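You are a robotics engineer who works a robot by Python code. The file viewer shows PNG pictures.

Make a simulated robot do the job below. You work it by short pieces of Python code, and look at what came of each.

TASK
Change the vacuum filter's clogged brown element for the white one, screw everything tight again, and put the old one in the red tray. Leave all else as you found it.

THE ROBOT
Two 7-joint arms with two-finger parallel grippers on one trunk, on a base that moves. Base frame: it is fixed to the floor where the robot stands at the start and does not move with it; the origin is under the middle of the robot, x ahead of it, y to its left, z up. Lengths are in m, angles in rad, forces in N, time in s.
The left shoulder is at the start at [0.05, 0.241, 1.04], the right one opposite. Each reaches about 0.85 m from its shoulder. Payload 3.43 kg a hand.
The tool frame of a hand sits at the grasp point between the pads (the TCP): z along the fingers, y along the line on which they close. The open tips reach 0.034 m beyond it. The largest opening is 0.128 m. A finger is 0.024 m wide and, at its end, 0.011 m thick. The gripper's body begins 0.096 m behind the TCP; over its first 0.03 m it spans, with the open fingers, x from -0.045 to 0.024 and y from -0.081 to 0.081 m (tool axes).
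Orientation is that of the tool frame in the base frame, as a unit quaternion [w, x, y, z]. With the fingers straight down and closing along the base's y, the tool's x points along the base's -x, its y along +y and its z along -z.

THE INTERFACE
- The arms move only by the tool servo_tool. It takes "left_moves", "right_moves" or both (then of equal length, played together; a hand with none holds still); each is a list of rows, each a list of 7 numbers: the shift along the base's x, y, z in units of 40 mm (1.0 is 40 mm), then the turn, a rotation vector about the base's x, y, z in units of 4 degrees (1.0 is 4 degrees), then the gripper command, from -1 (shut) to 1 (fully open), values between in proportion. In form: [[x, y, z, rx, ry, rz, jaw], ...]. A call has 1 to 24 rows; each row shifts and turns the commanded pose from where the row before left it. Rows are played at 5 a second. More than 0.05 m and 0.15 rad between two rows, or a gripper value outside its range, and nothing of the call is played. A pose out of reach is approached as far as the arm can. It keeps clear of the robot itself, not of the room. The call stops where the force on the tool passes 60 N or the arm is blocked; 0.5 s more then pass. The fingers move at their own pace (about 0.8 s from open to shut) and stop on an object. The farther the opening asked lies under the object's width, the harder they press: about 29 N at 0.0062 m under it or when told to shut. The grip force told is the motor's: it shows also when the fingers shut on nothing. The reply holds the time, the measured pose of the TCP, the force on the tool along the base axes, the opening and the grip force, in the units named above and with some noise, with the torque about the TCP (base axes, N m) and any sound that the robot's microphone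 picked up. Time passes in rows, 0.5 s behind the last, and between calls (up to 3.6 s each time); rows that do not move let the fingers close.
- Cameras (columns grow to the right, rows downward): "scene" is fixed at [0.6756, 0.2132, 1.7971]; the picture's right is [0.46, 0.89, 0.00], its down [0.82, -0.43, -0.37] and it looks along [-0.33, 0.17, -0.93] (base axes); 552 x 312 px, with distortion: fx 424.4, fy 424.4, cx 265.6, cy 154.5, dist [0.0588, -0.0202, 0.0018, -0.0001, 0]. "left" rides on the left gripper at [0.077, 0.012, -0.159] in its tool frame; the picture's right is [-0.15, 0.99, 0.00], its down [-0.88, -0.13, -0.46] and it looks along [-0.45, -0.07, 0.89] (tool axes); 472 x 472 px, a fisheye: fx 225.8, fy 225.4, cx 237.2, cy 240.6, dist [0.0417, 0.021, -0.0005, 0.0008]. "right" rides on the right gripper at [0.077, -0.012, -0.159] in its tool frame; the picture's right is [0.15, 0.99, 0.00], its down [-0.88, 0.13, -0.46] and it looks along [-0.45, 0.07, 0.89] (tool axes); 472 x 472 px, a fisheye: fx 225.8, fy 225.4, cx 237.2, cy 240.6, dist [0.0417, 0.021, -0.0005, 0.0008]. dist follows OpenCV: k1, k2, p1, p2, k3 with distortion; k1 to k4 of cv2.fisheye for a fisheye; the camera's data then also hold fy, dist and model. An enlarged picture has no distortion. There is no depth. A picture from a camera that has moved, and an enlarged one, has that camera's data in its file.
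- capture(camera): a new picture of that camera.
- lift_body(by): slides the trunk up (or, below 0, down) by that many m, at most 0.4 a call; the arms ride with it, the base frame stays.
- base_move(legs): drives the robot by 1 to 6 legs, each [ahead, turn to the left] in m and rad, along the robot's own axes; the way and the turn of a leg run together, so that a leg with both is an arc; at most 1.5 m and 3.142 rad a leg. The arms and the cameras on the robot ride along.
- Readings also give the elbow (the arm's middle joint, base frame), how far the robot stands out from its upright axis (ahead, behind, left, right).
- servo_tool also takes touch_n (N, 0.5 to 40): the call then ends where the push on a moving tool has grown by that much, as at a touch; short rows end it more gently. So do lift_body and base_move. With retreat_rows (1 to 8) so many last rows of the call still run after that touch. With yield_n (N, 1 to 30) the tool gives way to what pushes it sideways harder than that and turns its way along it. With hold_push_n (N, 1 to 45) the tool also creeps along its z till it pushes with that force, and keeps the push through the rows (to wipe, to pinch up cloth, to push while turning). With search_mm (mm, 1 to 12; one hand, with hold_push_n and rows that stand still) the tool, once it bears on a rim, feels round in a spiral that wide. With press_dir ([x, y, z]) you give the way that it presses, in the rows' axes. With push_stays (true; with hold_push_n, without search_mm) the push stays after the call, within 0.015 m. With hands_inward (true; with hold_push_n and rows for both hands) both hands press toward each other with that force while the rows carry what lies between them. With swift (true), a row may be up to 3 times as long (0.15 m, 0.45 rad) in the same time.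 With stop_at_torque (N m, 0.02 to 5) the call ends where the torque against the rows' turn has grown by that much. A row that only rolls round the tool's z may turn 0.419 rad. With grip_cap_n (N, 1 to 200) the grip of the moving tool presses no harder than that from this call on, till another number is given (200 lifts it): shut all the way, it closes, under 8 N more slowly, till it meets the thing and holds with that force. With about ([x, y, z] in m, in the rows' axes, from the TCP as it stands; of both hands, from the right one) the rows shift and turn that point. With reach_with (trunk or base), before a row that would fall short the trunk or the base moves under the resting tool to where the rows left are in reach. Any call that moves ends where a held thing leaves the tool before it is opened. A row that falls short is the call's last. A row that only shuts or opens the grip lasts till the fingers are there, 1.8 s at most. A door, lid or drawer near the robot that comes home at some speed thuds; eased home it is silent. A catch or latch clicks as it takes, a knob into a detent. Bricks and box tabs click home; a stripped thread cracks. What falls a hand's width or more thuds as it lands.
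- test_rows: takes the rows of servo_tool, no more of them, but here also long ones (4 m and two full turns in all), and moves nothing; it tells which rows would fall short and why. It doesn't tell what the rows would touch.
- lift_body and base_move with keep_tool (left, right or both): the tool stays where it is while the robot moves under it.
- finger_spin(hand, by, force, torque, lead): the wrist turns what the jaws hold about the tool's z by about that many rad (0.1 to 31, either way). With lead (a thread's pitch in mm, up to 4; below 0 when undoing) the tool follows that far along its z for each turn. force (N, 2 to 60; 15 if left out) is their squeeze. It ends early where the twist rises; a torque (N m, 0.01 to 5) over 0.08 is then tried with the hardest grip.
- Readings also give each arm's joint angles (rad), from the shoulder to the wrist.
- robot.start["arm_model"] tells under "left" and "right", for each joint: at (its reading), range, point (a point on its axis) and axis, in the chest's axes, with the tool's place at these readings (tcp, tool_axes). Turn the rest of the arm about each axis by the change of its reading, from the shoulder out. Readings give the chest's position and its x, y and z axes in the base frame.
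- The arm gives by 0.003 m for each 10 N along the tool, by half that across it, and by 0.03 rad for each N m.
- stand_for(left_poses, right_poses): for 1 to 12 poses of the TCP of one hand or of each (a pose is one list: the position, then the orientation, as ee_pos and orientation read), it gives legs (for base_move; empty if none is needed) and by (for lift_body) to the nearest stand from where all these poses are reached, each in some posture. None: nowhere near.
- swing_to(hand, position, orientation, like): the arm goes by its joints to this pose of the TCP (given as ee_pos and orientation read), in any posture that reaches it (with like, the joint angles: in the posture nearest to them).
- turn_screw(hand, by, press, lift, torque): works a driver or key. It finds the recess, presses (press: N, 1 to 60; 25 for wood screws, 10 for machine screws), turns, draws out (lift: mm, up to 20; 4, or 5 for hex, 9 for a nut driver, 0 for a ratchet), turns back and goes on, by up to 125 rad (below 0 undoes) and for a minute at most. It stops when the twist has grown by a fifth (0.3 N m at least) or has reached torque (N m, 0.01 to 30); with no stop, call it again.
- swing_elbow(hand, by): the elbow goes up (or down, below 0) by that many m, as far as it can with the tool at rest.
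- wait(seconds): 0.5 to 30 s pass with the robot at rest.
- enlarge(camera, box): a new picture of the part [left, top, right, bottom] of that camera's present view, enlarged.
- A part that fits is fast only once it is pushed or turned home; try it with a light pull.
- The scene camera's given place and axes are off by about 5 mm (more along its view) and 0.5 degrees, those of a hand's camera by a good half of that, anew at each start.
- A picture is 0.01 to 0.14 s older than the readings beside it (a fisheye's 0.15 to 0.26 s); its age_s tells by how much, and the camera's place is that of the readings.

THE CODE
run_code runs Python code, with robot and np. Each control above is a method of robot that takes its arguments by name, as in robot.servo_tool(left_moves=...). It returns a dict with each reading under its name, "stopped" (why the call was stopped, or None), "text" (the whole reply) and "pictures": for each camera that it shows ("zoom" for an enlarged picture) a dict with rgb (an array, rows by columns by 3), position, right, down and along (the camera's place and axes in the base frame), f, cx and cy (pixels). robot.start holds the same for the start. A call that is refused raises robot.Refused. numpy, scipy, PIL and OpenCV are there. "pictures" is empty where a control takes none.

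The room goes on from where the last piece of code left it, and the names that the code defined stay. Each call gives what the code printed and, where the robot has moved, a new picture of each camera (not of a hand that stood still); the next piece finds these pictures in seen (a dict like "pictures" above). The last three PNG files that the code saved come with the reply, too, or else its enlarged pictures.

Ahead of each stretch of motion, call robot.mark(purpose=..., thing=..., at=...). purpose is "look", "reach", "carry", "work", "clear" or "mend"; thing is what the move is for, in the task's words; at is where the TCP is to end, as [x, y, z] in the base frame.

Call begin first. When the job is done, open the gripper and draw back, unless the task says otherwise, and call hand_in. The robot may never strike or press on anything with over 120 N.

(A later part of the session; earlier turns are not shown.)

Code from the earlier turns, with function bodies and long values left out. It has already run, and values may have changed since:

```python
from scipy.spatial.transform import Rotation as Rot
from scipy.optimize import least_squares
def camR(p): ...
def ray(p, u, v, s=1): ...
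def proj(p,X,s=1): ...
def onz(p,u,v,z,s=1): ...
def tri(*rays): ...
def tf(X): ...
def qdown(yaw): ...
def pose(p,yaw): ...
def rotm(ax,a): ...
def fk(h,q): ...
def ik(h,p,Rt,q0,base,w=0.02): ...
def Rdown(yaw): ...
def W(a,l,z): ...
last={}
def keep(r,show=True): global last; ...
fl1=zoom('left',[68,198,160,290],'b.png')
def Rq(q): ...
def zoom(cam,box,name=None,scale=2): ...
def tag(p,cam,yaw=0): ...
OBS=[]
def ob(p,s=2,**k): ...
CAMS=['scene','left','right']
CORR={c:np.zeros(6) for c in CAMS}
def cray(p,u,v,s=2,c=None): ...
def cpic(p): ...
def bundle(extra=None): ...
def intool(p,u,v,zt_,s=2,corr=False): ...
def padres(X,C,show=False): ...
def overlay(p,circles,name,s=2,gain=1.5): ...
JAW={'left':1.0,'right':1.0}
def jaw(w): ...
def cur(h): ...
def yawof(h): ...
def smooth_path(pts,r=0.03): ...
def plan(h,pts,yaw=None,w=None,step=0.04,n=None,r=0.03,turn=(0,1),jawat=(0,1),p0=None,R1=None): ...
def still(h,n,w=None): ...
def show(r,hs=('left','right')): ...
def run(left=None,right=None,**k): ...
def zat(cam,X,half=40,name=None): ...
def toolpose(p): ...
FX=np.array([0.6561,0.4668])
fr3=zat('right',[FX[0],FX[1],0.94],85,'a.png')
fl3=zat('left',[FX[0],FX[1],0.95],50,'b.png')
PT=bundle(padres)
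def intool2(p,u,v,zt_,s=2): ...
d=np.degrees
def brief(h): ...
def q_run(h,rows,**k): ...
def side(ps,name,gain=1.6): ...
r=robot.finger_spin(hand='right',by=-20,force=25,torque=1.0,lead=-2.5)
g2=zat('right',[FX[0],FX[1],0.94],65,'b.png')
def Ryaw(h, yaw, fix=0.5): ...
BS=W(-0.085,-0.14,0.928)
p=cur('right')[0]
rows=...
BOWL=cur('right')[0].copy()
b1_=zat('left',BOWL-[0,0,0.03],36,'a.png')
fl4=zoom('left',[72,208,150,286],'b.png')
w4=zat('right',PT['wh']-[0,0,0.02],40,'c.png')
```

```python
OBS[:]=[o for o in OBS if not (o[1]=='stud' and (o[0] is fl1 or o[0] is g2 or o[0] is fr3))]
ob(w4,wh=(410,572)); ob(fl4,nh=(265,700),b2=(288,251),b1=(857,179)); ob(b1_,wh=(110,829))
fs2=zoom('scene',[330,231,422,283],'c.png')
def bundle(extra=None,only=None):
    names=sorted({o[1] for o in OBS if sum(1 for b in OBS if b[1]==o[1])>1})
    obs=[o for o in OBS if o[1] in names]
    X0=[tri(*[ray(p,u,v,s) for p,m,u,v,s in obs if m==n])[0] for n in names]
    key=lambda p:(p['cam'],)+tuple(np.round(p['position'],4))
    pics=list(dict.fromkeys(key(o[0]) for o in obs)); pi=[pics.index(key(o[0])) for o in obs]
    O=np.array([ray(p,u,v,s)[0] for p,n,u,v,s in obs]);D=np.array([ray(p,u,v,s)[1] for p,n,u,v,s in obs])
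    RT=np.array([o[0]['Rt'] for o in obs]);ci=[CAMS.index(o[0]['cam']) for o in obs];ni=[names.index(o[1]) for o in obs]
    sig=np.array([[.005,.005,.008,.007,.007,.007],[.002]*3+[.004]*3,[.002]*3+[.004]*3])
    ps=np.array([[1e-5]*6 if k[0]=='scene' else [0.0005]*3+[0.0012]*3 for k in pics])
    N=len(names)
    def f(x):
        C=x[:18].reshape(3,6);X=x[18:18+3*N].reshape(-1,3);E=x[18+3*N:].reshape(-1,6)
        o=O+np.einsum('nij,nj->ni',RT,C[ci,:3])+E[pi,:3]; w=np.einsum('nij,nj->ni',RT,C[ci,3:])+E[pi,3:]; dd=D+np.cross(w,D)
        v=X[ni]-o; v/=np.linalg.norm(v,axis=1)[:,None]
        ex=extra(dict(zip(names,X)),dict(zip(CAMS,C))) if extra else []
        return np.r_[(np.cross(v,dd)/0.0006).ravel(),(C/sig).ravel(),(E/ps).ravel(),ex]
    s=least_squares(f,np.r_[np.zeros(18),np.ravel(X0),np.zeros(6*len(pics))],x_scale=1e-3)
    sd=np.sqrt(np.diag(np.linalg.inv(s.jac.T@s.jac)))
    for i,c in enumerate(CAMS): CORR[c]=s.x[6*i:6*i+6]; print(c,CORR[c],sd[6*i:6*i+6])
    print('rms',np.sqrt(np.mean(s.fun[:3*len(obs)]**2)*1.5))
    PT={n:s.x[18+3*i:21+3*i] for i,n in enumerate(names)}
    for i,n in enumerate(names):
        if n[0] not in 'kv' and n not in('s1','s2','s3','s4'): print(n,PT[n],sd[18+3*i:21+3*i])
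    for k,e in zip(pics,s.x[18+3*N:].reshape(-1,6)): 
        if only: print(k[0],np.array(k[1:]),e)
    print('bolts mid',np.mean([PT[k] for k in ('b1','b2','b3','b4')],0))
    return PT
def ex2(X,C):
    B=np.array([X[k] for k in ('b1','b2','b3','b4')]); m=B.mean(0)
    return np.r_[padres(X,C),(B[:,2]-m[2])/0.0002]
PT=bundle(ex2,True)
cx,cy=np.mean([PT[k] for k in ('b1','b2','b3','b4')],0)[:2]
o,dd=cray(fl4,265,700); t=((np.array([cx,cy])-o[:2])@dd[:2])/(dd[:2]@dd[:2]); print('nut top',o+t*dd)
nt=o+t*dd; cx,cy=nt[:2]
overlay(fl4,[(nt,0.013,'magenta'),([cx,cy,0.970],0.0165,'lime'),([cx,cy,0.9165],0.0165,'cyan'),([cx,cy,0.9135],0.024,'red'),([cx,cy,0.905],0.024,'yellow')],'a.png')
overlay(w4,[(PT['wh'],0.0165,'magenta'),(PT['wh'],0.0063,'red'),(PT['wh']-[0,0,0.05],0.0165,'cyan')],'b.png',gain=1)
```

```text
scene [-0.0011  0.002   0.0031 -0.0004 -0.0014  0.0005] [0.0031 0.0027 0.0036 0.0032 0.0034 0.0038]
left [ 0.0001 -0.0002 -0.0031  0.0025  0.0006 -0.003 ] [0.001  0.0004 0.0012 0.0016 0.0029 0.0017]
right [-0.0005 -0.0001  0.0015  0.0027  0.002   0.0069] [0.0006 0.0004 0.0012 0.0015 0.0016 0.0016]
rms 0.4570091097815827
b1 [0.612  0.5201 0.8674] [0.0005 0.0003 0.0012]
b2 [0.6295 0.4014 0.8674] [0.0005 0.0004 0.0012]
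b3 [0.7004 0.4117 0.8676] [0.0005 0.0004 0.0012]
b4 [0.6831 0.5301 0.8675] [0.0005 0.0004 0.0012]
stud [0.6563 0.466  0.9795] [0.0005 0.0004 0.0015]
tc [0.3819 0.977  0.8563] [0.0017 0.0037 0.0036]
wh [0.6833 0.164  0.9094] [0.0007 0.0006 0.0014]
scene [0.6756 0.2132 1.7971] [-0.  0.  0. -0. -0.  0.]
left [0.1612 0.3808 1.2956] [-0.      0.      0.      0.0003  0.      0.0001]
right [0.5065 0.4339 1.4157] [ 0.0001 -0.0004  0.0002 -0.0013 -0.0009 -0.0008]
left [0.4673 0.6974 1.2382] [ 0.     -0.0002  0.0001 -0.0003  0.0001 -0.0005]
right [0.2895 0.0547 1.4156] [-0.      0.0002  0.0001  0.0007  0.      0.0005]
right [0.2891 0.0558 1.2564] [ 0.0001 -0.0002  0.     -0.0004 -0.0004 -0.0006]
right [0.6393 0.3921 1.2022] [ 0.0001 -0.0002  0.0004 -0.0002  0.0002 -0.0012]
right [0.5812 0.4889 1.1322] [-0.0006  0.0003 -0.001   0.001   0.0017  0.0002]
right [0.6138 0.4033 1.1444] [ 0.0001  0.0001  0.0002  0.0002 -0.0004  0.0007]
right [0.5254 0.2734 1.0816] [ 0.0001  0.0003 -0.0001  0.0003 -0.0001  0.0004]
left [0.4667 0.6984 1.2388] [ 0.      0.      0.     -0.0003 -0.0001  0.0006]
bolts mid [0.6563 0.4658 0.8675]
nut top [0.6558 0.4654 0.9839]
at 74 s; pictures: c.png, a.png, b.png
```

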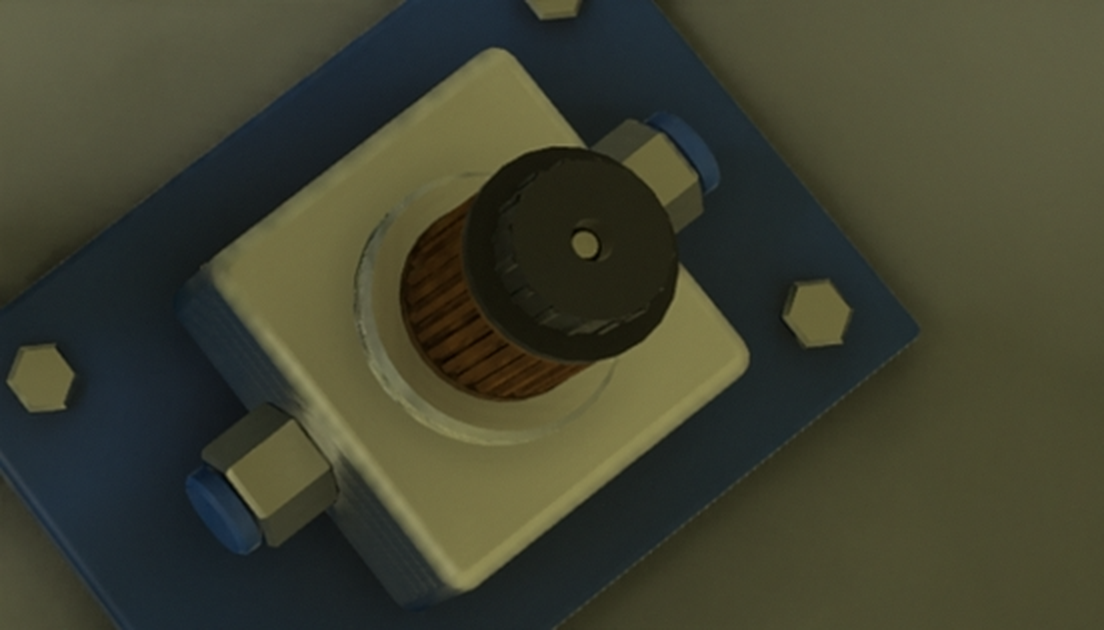

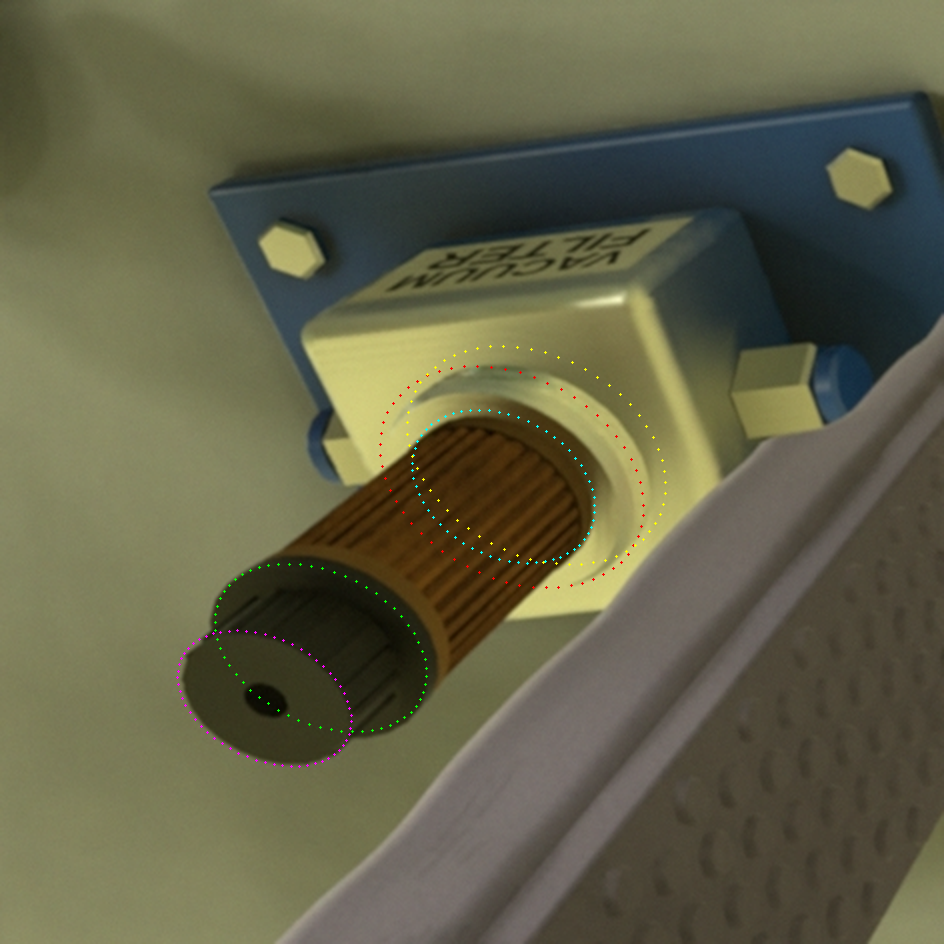

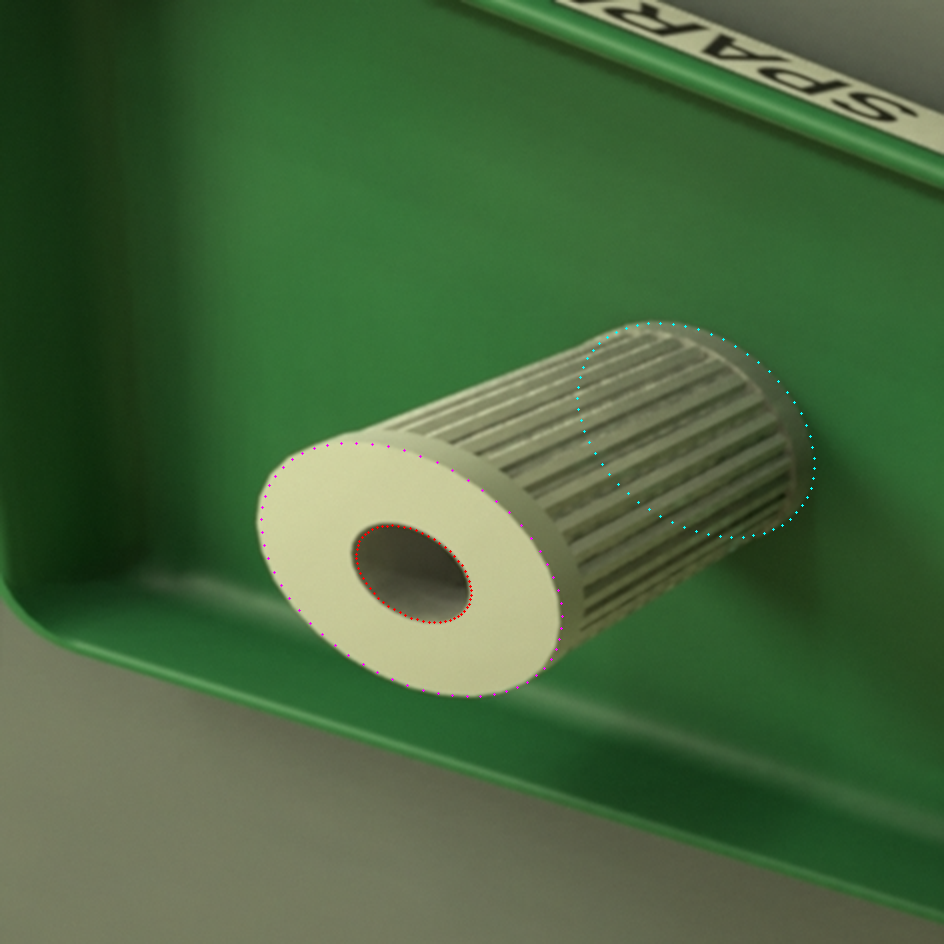

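```python
t3,R3=toolpose(fr3); c=t3+R3@np.array([0.0117,-0.0357,0.026]); o,dd=cray(fl3,421,333); t=((c[:2]-o[:2])@dd[:2])/(dd[:2]@dd[:2]); print('pad end beyond TCP',R3.T@(o+t*dd-t3))
FX=np.array([0.6562,0.4659]); WH=PT['wh'].copy()
p=cur('right')[0]
robot.mark(purpose='clear',thing="vacuum filter's clear bowl",at=[float(p[0]),float(p[1]),0.985])
rows=still('right',1,0.072); JAW['right']=jaw(0.072)
rows+=plan('right',[p[0],p[1],0.985],step=0.03)
q_run('right',rows)
rr=plan('right',[[0.665,0.195,0.99],[WH[0],WH[1],0.965]],R1=Ryaw('right',0.15),w=0.06,n=8)
ll=plan('left',[[0.64,0.50,1.06],[FX[0],FX[1],1.035]],R1=Ryaw('left',-0.6),w=0.05,n=11)
print(robot.test_rows(left_moves=ll,right_moves=rr+[[0.]*6+[rr[-1][6]]]*3)['text'])
robot.mark(purpose='reach',thing="filter's knurled nut (left hand), white element (right hand)",at=[float(FX[0]),float(FX[1]),0.998])
run(left=ll,right=rr)
fl5=zat('left',[FX[0],FX[1],0.93],66,'a.png')
w5=zat('right',WH,42,'b.png')
fr5=zat('right',[FX[0],FX[1],0.95],40,'c.png')
```

```text
pad end beyond TCP [ 0.013  -0.0377  0.0288]
76.1 [0.5891 0.3132 0.9841] yaw 0.405 tilt [-0.0016 -0.0024] F [-0.2, 0.5, -0.3] T [-0.01, -0.04, -0.02] w 0.0722 0.1 None []
every row is in reach
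clock: 78.9
left_ee_pos: [0.6557, 0.4651, 1.035]
left_orientation: [0.0, 0.296, 0.955, 0.0]
left_contact_force: [-0.1, -0.5, 0.4]
left_wrist_torque: [-0.02, 0.01, 0.02]
left_grip_width: 0.0487
left_gripper_force: 0.1
left_joint angles: [1.625, 0.391, -1.415, 1.679, 1.641, -1.742, 0.539]
right_ee_pos: [0.6844, 0.1646, 0.9641]
right_orientation: [-0.001, -0.076, 0.997, 0.0]
right_contact_force: [0.9, 1.1, -0.7]
right_wrist_torque: [-0.03, 0.0, -0.01]
right_grip_width: 0.0619
right_gripper_force: 0.1
right_joint angles: [1.555, 0.949, -1.548, 1.957, -1.574, 1.585, -2.124]
left joints allow a turn about the tool's z of: [3.491, -2.443]
right joints allow a turn about the tool's z of: [5.061, -0.873]
chest position: [0.2293, 0.333, 1.1986]
at 79 s; pictures: scene, right, left, a.png, b.png, c.png
```

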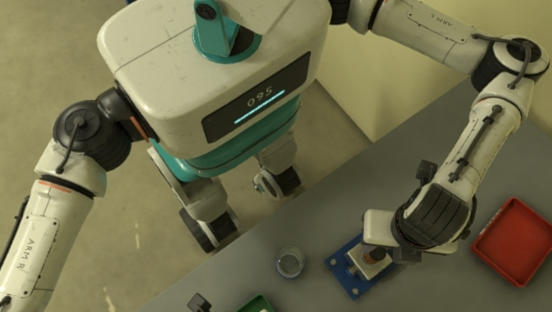

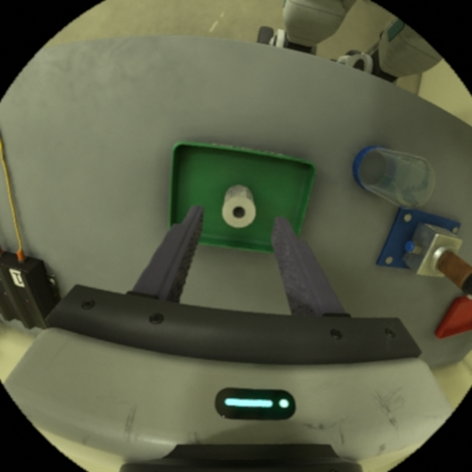

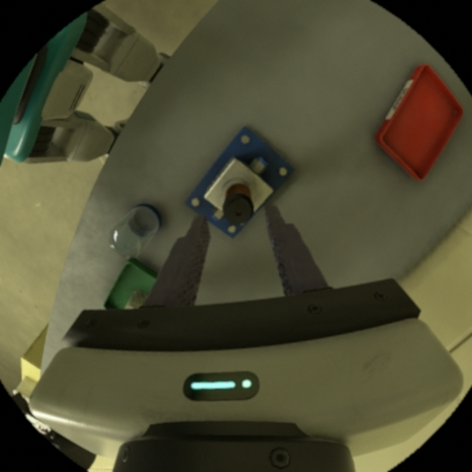

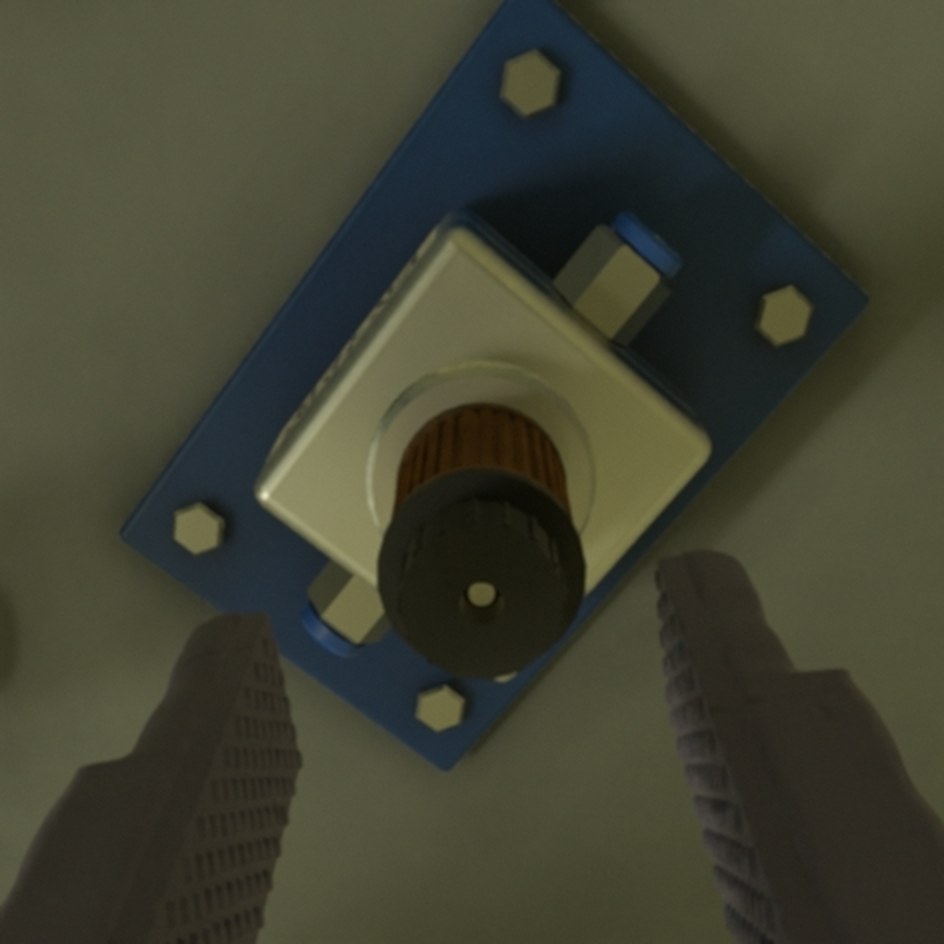

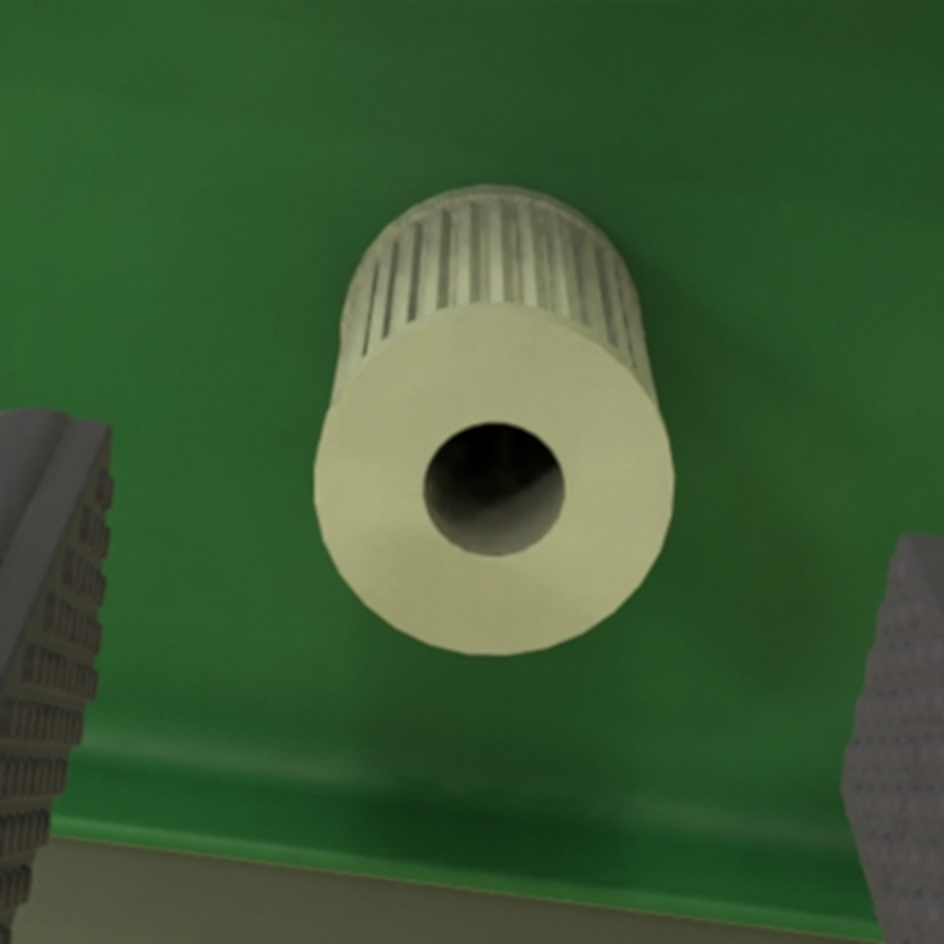

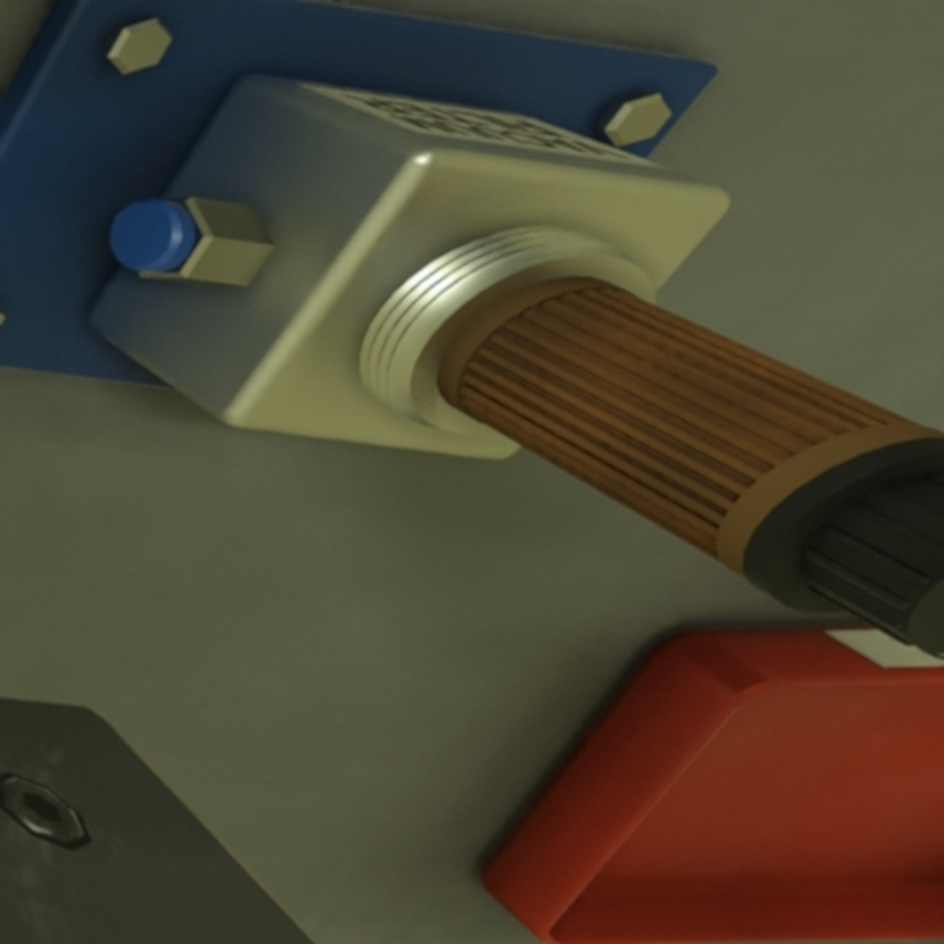

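```python
ob(fl5,b1=(531,82),b2=(198,528),b3=(441,708),b4=(784,315),stud=(482,594),nh=(482,603)); ob(w5,wh=(494,488)); ob(fr5,b2=(140,45),b1=(638,119)); ob(fs2,nh=(592,240))
PT=bundle(ex2,True)
print(onz(cpic(fl5),482,594,PT['stud'][2],2),toolpose(fl5)[0],onz(cpic(w5),494,488,PT['wh'][2],2),toolpose(w5)[0])
cx,cy=PT['stud'][:2]
overlay(fr5,[([cx,cy,0.984],0.013,'magenta'),([cx,cy,0.9695],0.013,'lime'),([cx,cy,0.9665],0.0165,'blue'),([cx,cy,0.9165],0.0165,'cyan'),([cx,cy,0.9165],0.023,'red'),([cx,cy,0.9095],0.023,'yellow')],'a.png',gain=1.2)
```

```text
scene [-0.0018  0.0022  0.0036 -0.0009 -0.0023  0.0009] [0.0028 0.0025 0.0034 0.0029 0.003  0.0037]
left [-0.0003 -0.0001 -0.0031  0.0031  0.003  -0.0037] [0.0007 0.0004 0.0011 0.0013 0.0019 0.0015]
right [-0.0007 -0.0002  0.0016  0.0023  0.0022  0.0062] [0.0005 0.0003 0.0011 0.0011 0.0014 0.0013]
rms 0.43099573124723806
b1 [0.612  0.5201 0.867 ] [0.0004 0.0003 0.0011]
b2 [0.6295 0.4014 0.867 ] [0.0004 0.0003 0.0011]
b3 [0.7006 0.4117 0.8672] [0.0004 0.0004 0.0011]
b4 [0.6832 0.5302 0.8671] [0.0004 0.0004 0.0011]
nh [0.6562 0.4659 0.9838] [0.0004 0.0004 0.0012]
stud [0.6563 0.4659 0.9795] [0.0004 0.0003 0.0011]
tc [0.3812 0.978  0.8546] [0.0016 0.0036 0.0034]
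wh [0.6834 0.1646 0.9095] [0.0006 0.0004 0.0012]
scene [0.6756 0.2132 1.7971] [-0.  0.  0. -0. -0.  0.]
left [0.1612 0.3808 1.2956] [-0.      0.      0.      0.0003  0.      0.0002]
right [0.5065 0.4339 1.4157] [ 0.0002 -0.0006  0.     -0.0014 -0.0008 -0.0008]
left [0.4673 0.6974 1.2382] [ 0.0001 -0.0001  0.0001 -0.     -0.0002 -0.0005]
right [0.2895 0.0547 1.4156] [-0.      0.0003  0.0001  0.0009 -0.0001  0.0006]
right [0.2891 0.0558 1.2564] [ 0.0001 -0.0001  0.     -0.0003 -0.0003 -0.0003]
right [0.6393 0.3921 1.2022] [ 0.0001 -0.0003  0.0004 -0.0004  0.     -0.0013]
right [0.5812 0.4889 1.1322] [-0.0007  0.0004 -0.001   0.001   0.0018  0.0002]
right [0.6138 0.4033 1.1444] [ 0.0001  0.      0.0002 -0.     -0.0003  0.0008]
right [0.5254 0.2734 1.0816] [ 0.0002  0.0004 -0.0001  0.0005 -0.0001  0.0005]
left [0.4667 0.6984 1.2388] [ 0.0002  0.0002  0.     -0.0001 -0.0002  0.0007]
left [0.5996 0.5183 1.1936] [-0.0005 -0.0002 -0.     -0.0002  0.001  -0.0002]
right [0.6097 0.1418 1.1242] [ 0.0004 -0.0002  0.0002  0.0001 -0.0005 -0.0004]
bolts mid [0.6563 0.4658 0.8671]
[0.6571 0.4661 0.9795] [0.6562 0.4649 1.0345] [0.6828 0.1647 0.9095] [0.684  0.165  0.9651]
at 79 s; pictures: a.png
```

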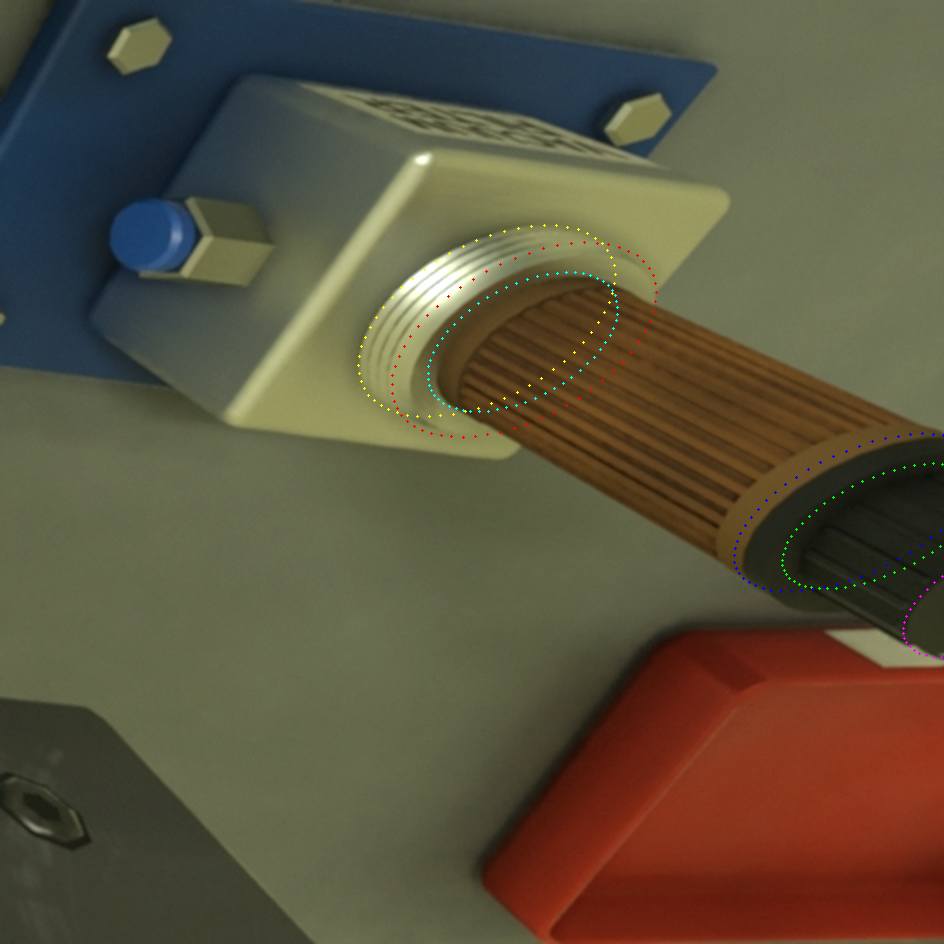

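```python
FX=np.array([0.6564,0.4659]); WH=PT['wh'].copy()
ll=plan('left',[FX[0],FX[1],1.0005],R1=Ryaw('left',-1.3,0),w=0.04,p0=[0.6558,0.4651,1.0348])
q_run('left',ll)
fl6=zat('left',[FX[0],FX[1],0.975],40,'a.png')
fr6=zoom('right',[440,255,472,310],'b.png')
print(toolpose(fl6)[0])
```

```text
81.0 [0.6561 0.4658 1.    ] yaw -1.304 tilt [-0.0044  0.0008] F [0.4, 0.4, -0.5] T [0.01, 0.03, 0.01] w 0.0391 0.0 None []
[0.6558 0.4655 1.0003]
at 81 s; pictures: scene, left, a.png, b.png
```

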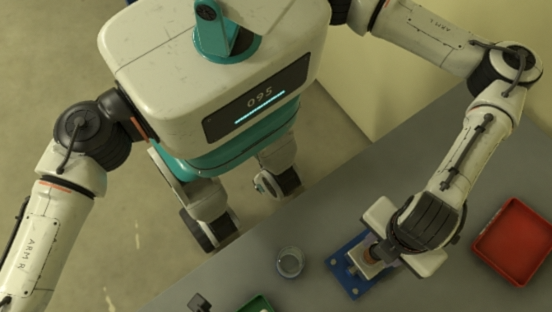

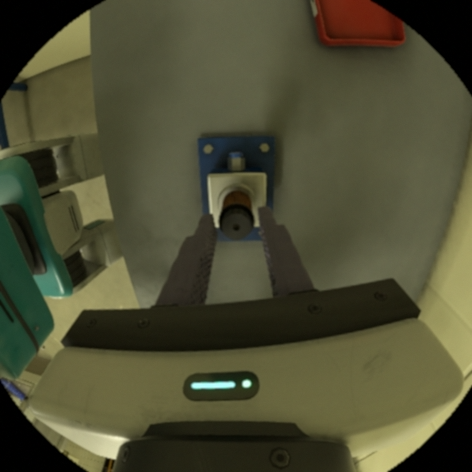

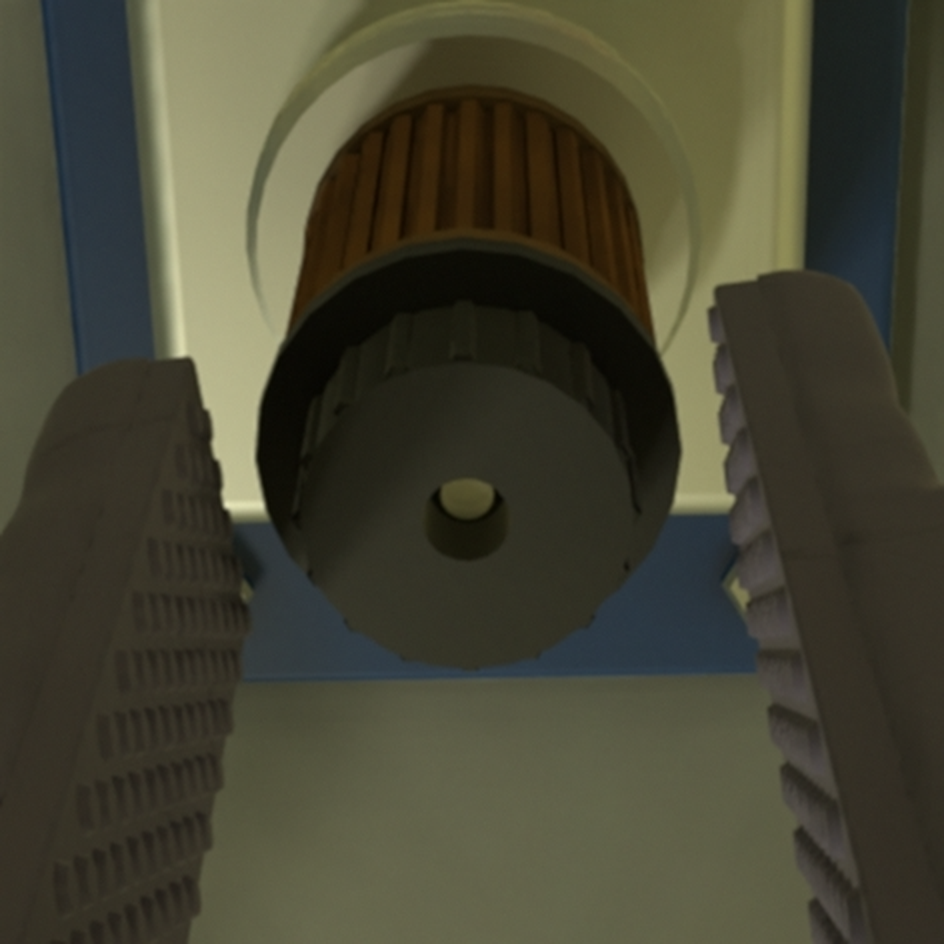

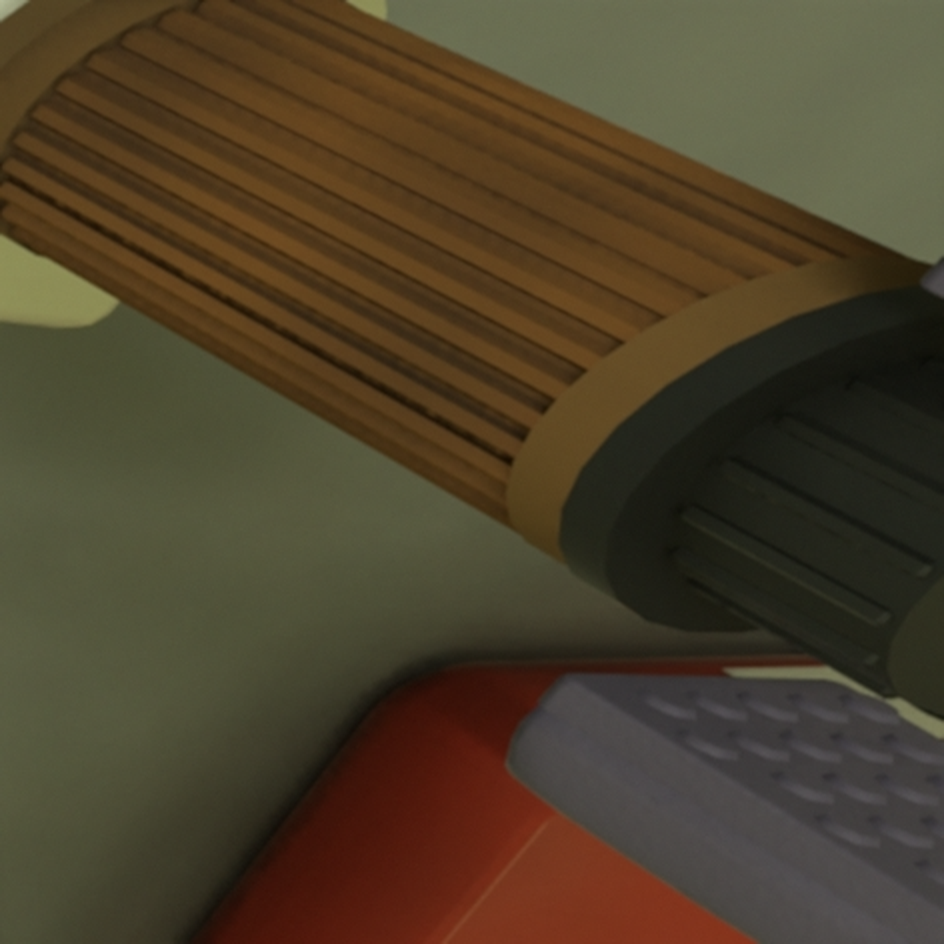

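```python
t6,R6=toolpose(fl6)
print('nut in tool',intool2(fl6,467,519,t6[2]-0.9838))
for sx in (-1,1):
    c=t6+R6@np.array([sx*0.0117,0.020,0.026]); print(c,proj(cpic(fr6),c,2))
print(tri(cray(fl6,716,286),cray(fr6,836,682)))
c=t6+R6@np.array([-0.0117,0.020,0.026]);o,dd=cray(fr6,566,676); t=((c[:2]-o[:2])@dd[:2])/(dd[:2]@dd[:2]); print('pad corner',o+t*dd)
cx,cy=FX
overlay(fr6,[([cx,cy,0.984],0.0125,'magenta'),([cx,cy,0.9705],0.0125,'lime'),([cx,cy,0.9705],0.0163,'lime'),([cx,cy,0.9675],0.0163,'blue')],'a.png',gain=1.3)
```

```text
nut in tool [-0.0005 -0.0003  0.0165]
[0.6781 0.4596 0.9742] [[600.247  682.2251]]
[0.6719 0.4822 0.9743] [[881.3412 687.9731]]
(array([0.6729, 0.4818, 0.9726]), [0.0003, 0.0003])
pad corner [0.679  0.4594 0.9728]
at 81 s; pictures: a.png
```

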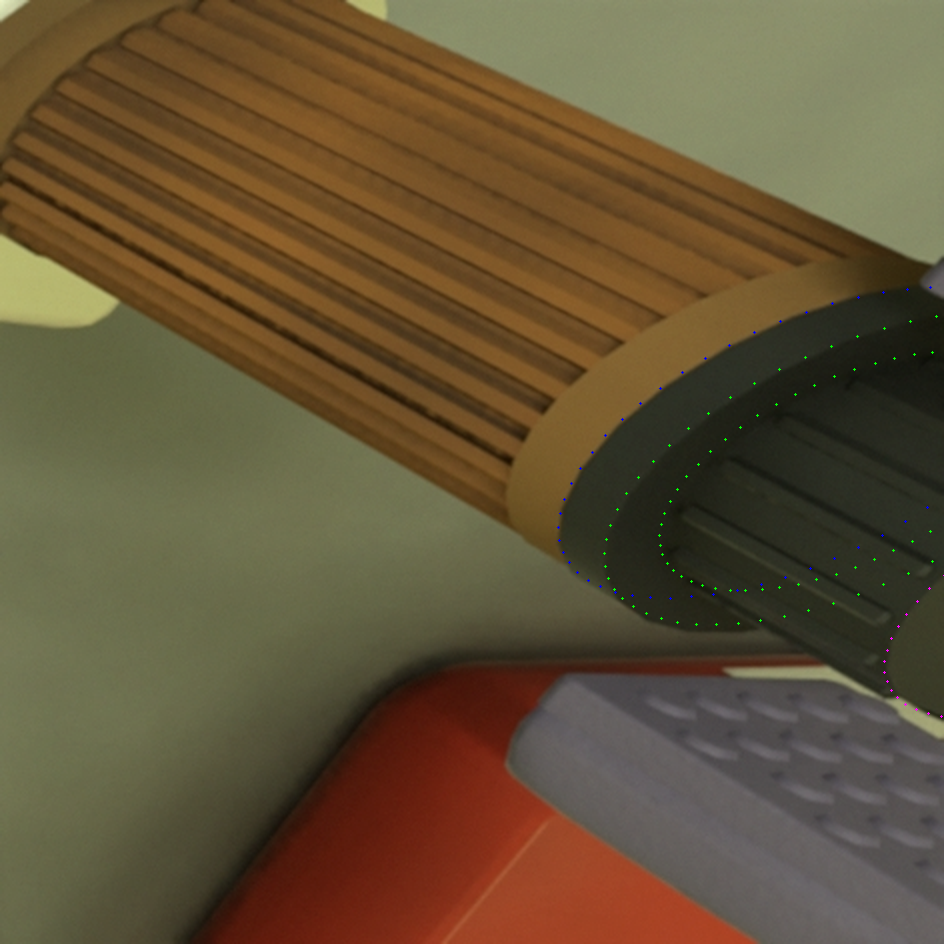

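```python
robot.mark(purpose='work',thing="filter's knurled nut (unscrew)",at=[float(FX[0]),float(FX[1]),1.01])
q_run('left',[[0.0003/0.04,0,0.0003/0.04,0,d(-0.002)/4,0,jaw(0.031)],[0,0,0,0,0,0,-1.0]])
n0=zat('left',[FX[0],FX[1],0.975],40); nr0=zoom('right',[440,255,472,310]); NUT0=cur('left')[0].copy()
if last['left_grip_width']<0.029:
    for a in (0.04,0.1):
        q_run('left',[[0,0,0,0,0,d(a)/8,-1.0]]*2)
n1=zat('left',[FX[0],FX[1],0.975],40); nr1=zoom('right',[440,255,472,310])
side([n0,n1],'a.png');side([nr0,nr1],'b.png')
```

```text
81.6 [0.6558 0.4656 1.    ] yaw -1.304 tilt [-0.0044  0.0008] F [-1.0, -2.8, -0.5] T [-0.01, 0.01, 0.08] w 0.024 28.9 None []
82.3 [0.6556 0.4662 1.    ] yaw -1.263 tilt [ 0.0013 -0.0084] F [-1.8, -1.2, 0.3] T [-0.03, 0.05, -0.07] w 0.0239 29.2 None []
83.0 [0.6554 0.4664 0.9995] yaw -1.162 tilt [-0.0028 -0.0006] F [-2.8, 1.1, -0.3] T [-0.01, 0.02, -0.02] w 0.0231 29.1 None []
at 83 s; pictures: scene, left, a.png, b.png
```

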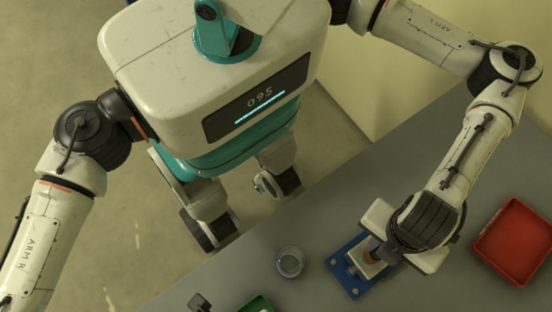

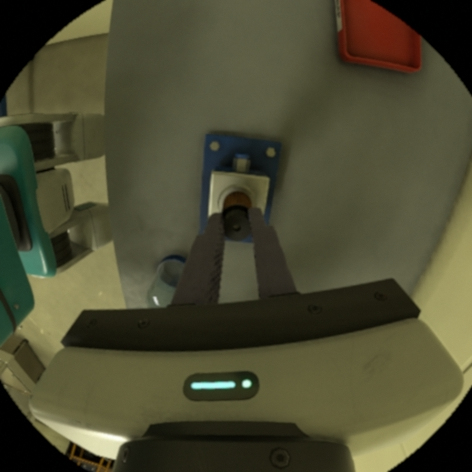

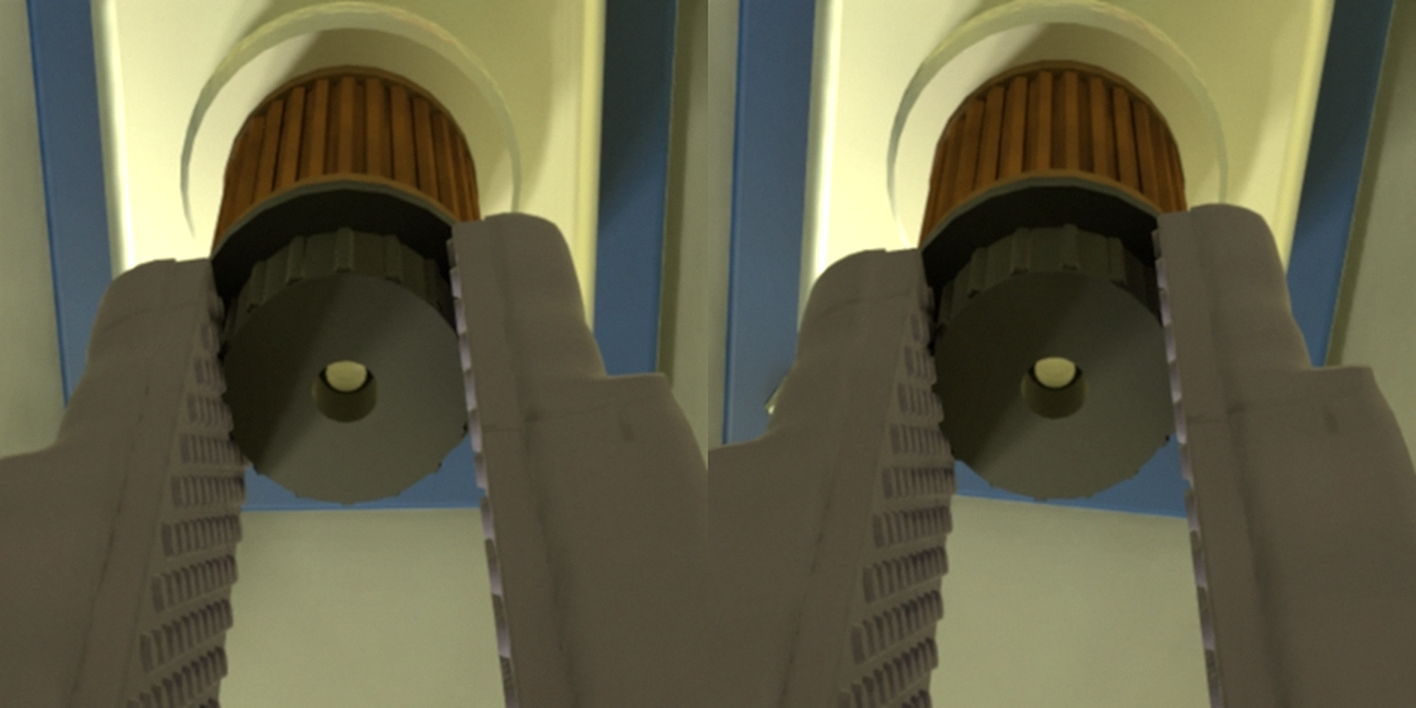

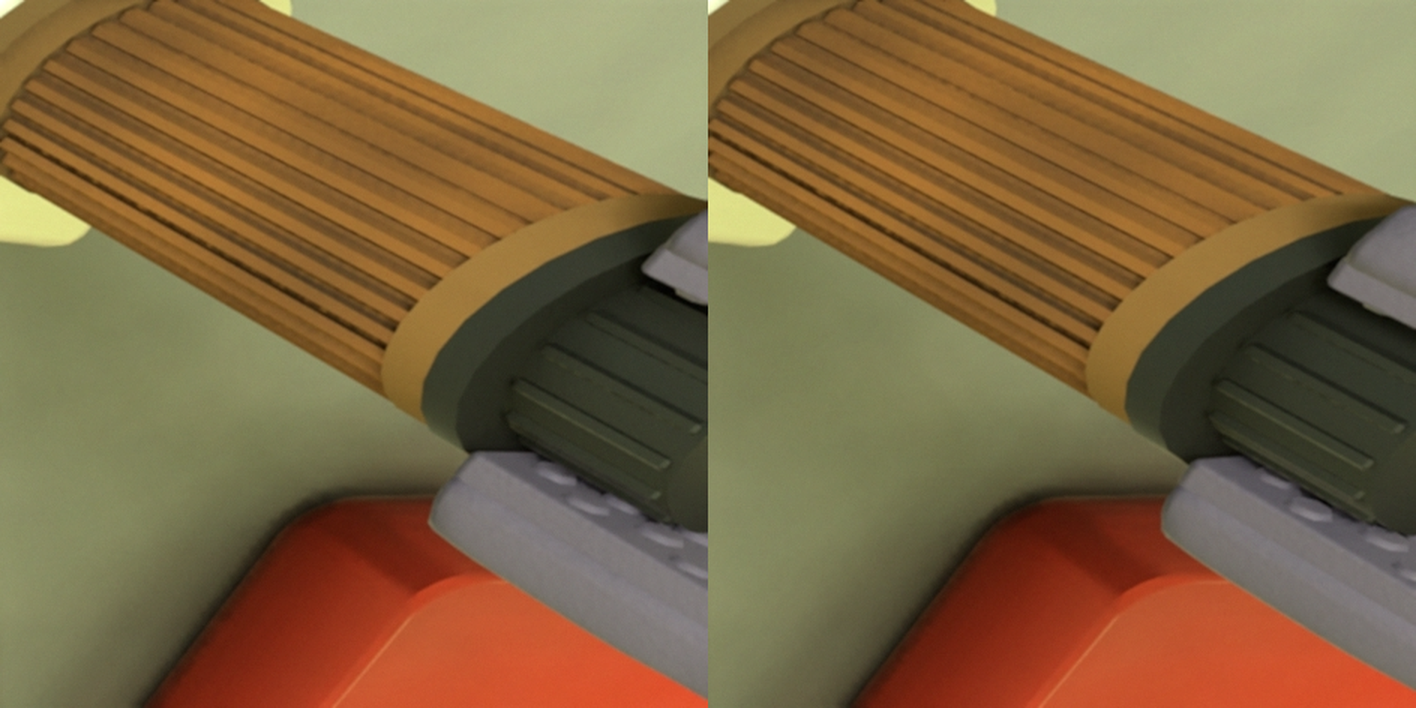

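```python
for a in (0.07,0.15):
    q_run('left',[[0,0,0.0001/0.04,0,0,d(a)/8,-1.0]]*2)
n2=zat('left',[FX[0],FX[1],0.975],40); nr2=zoom('right',[440,255,472,310])
side([n1,n2],'a.png');side([nr1,nr2],'b.png')
```

```text
83.8 [0.6554 0.4663 0.9996] yaw -1.088 tilt [ 0.0007 -0.0027] F [-1.2, -2.7, -0.7] T [-0.05, 0.03, -0.09] w 0.0228 29.0 None []
84.5 [0.6553 0.4664 0.9996] yaw -0.947 tilt [-0.     -0.0045] F [-4.4, -0.7, 1.0] T [0.02, -0.08, -0.09] w 0.0224 29.5 None []
at 85 s; pictures: scene, left, a.png, b.png
```

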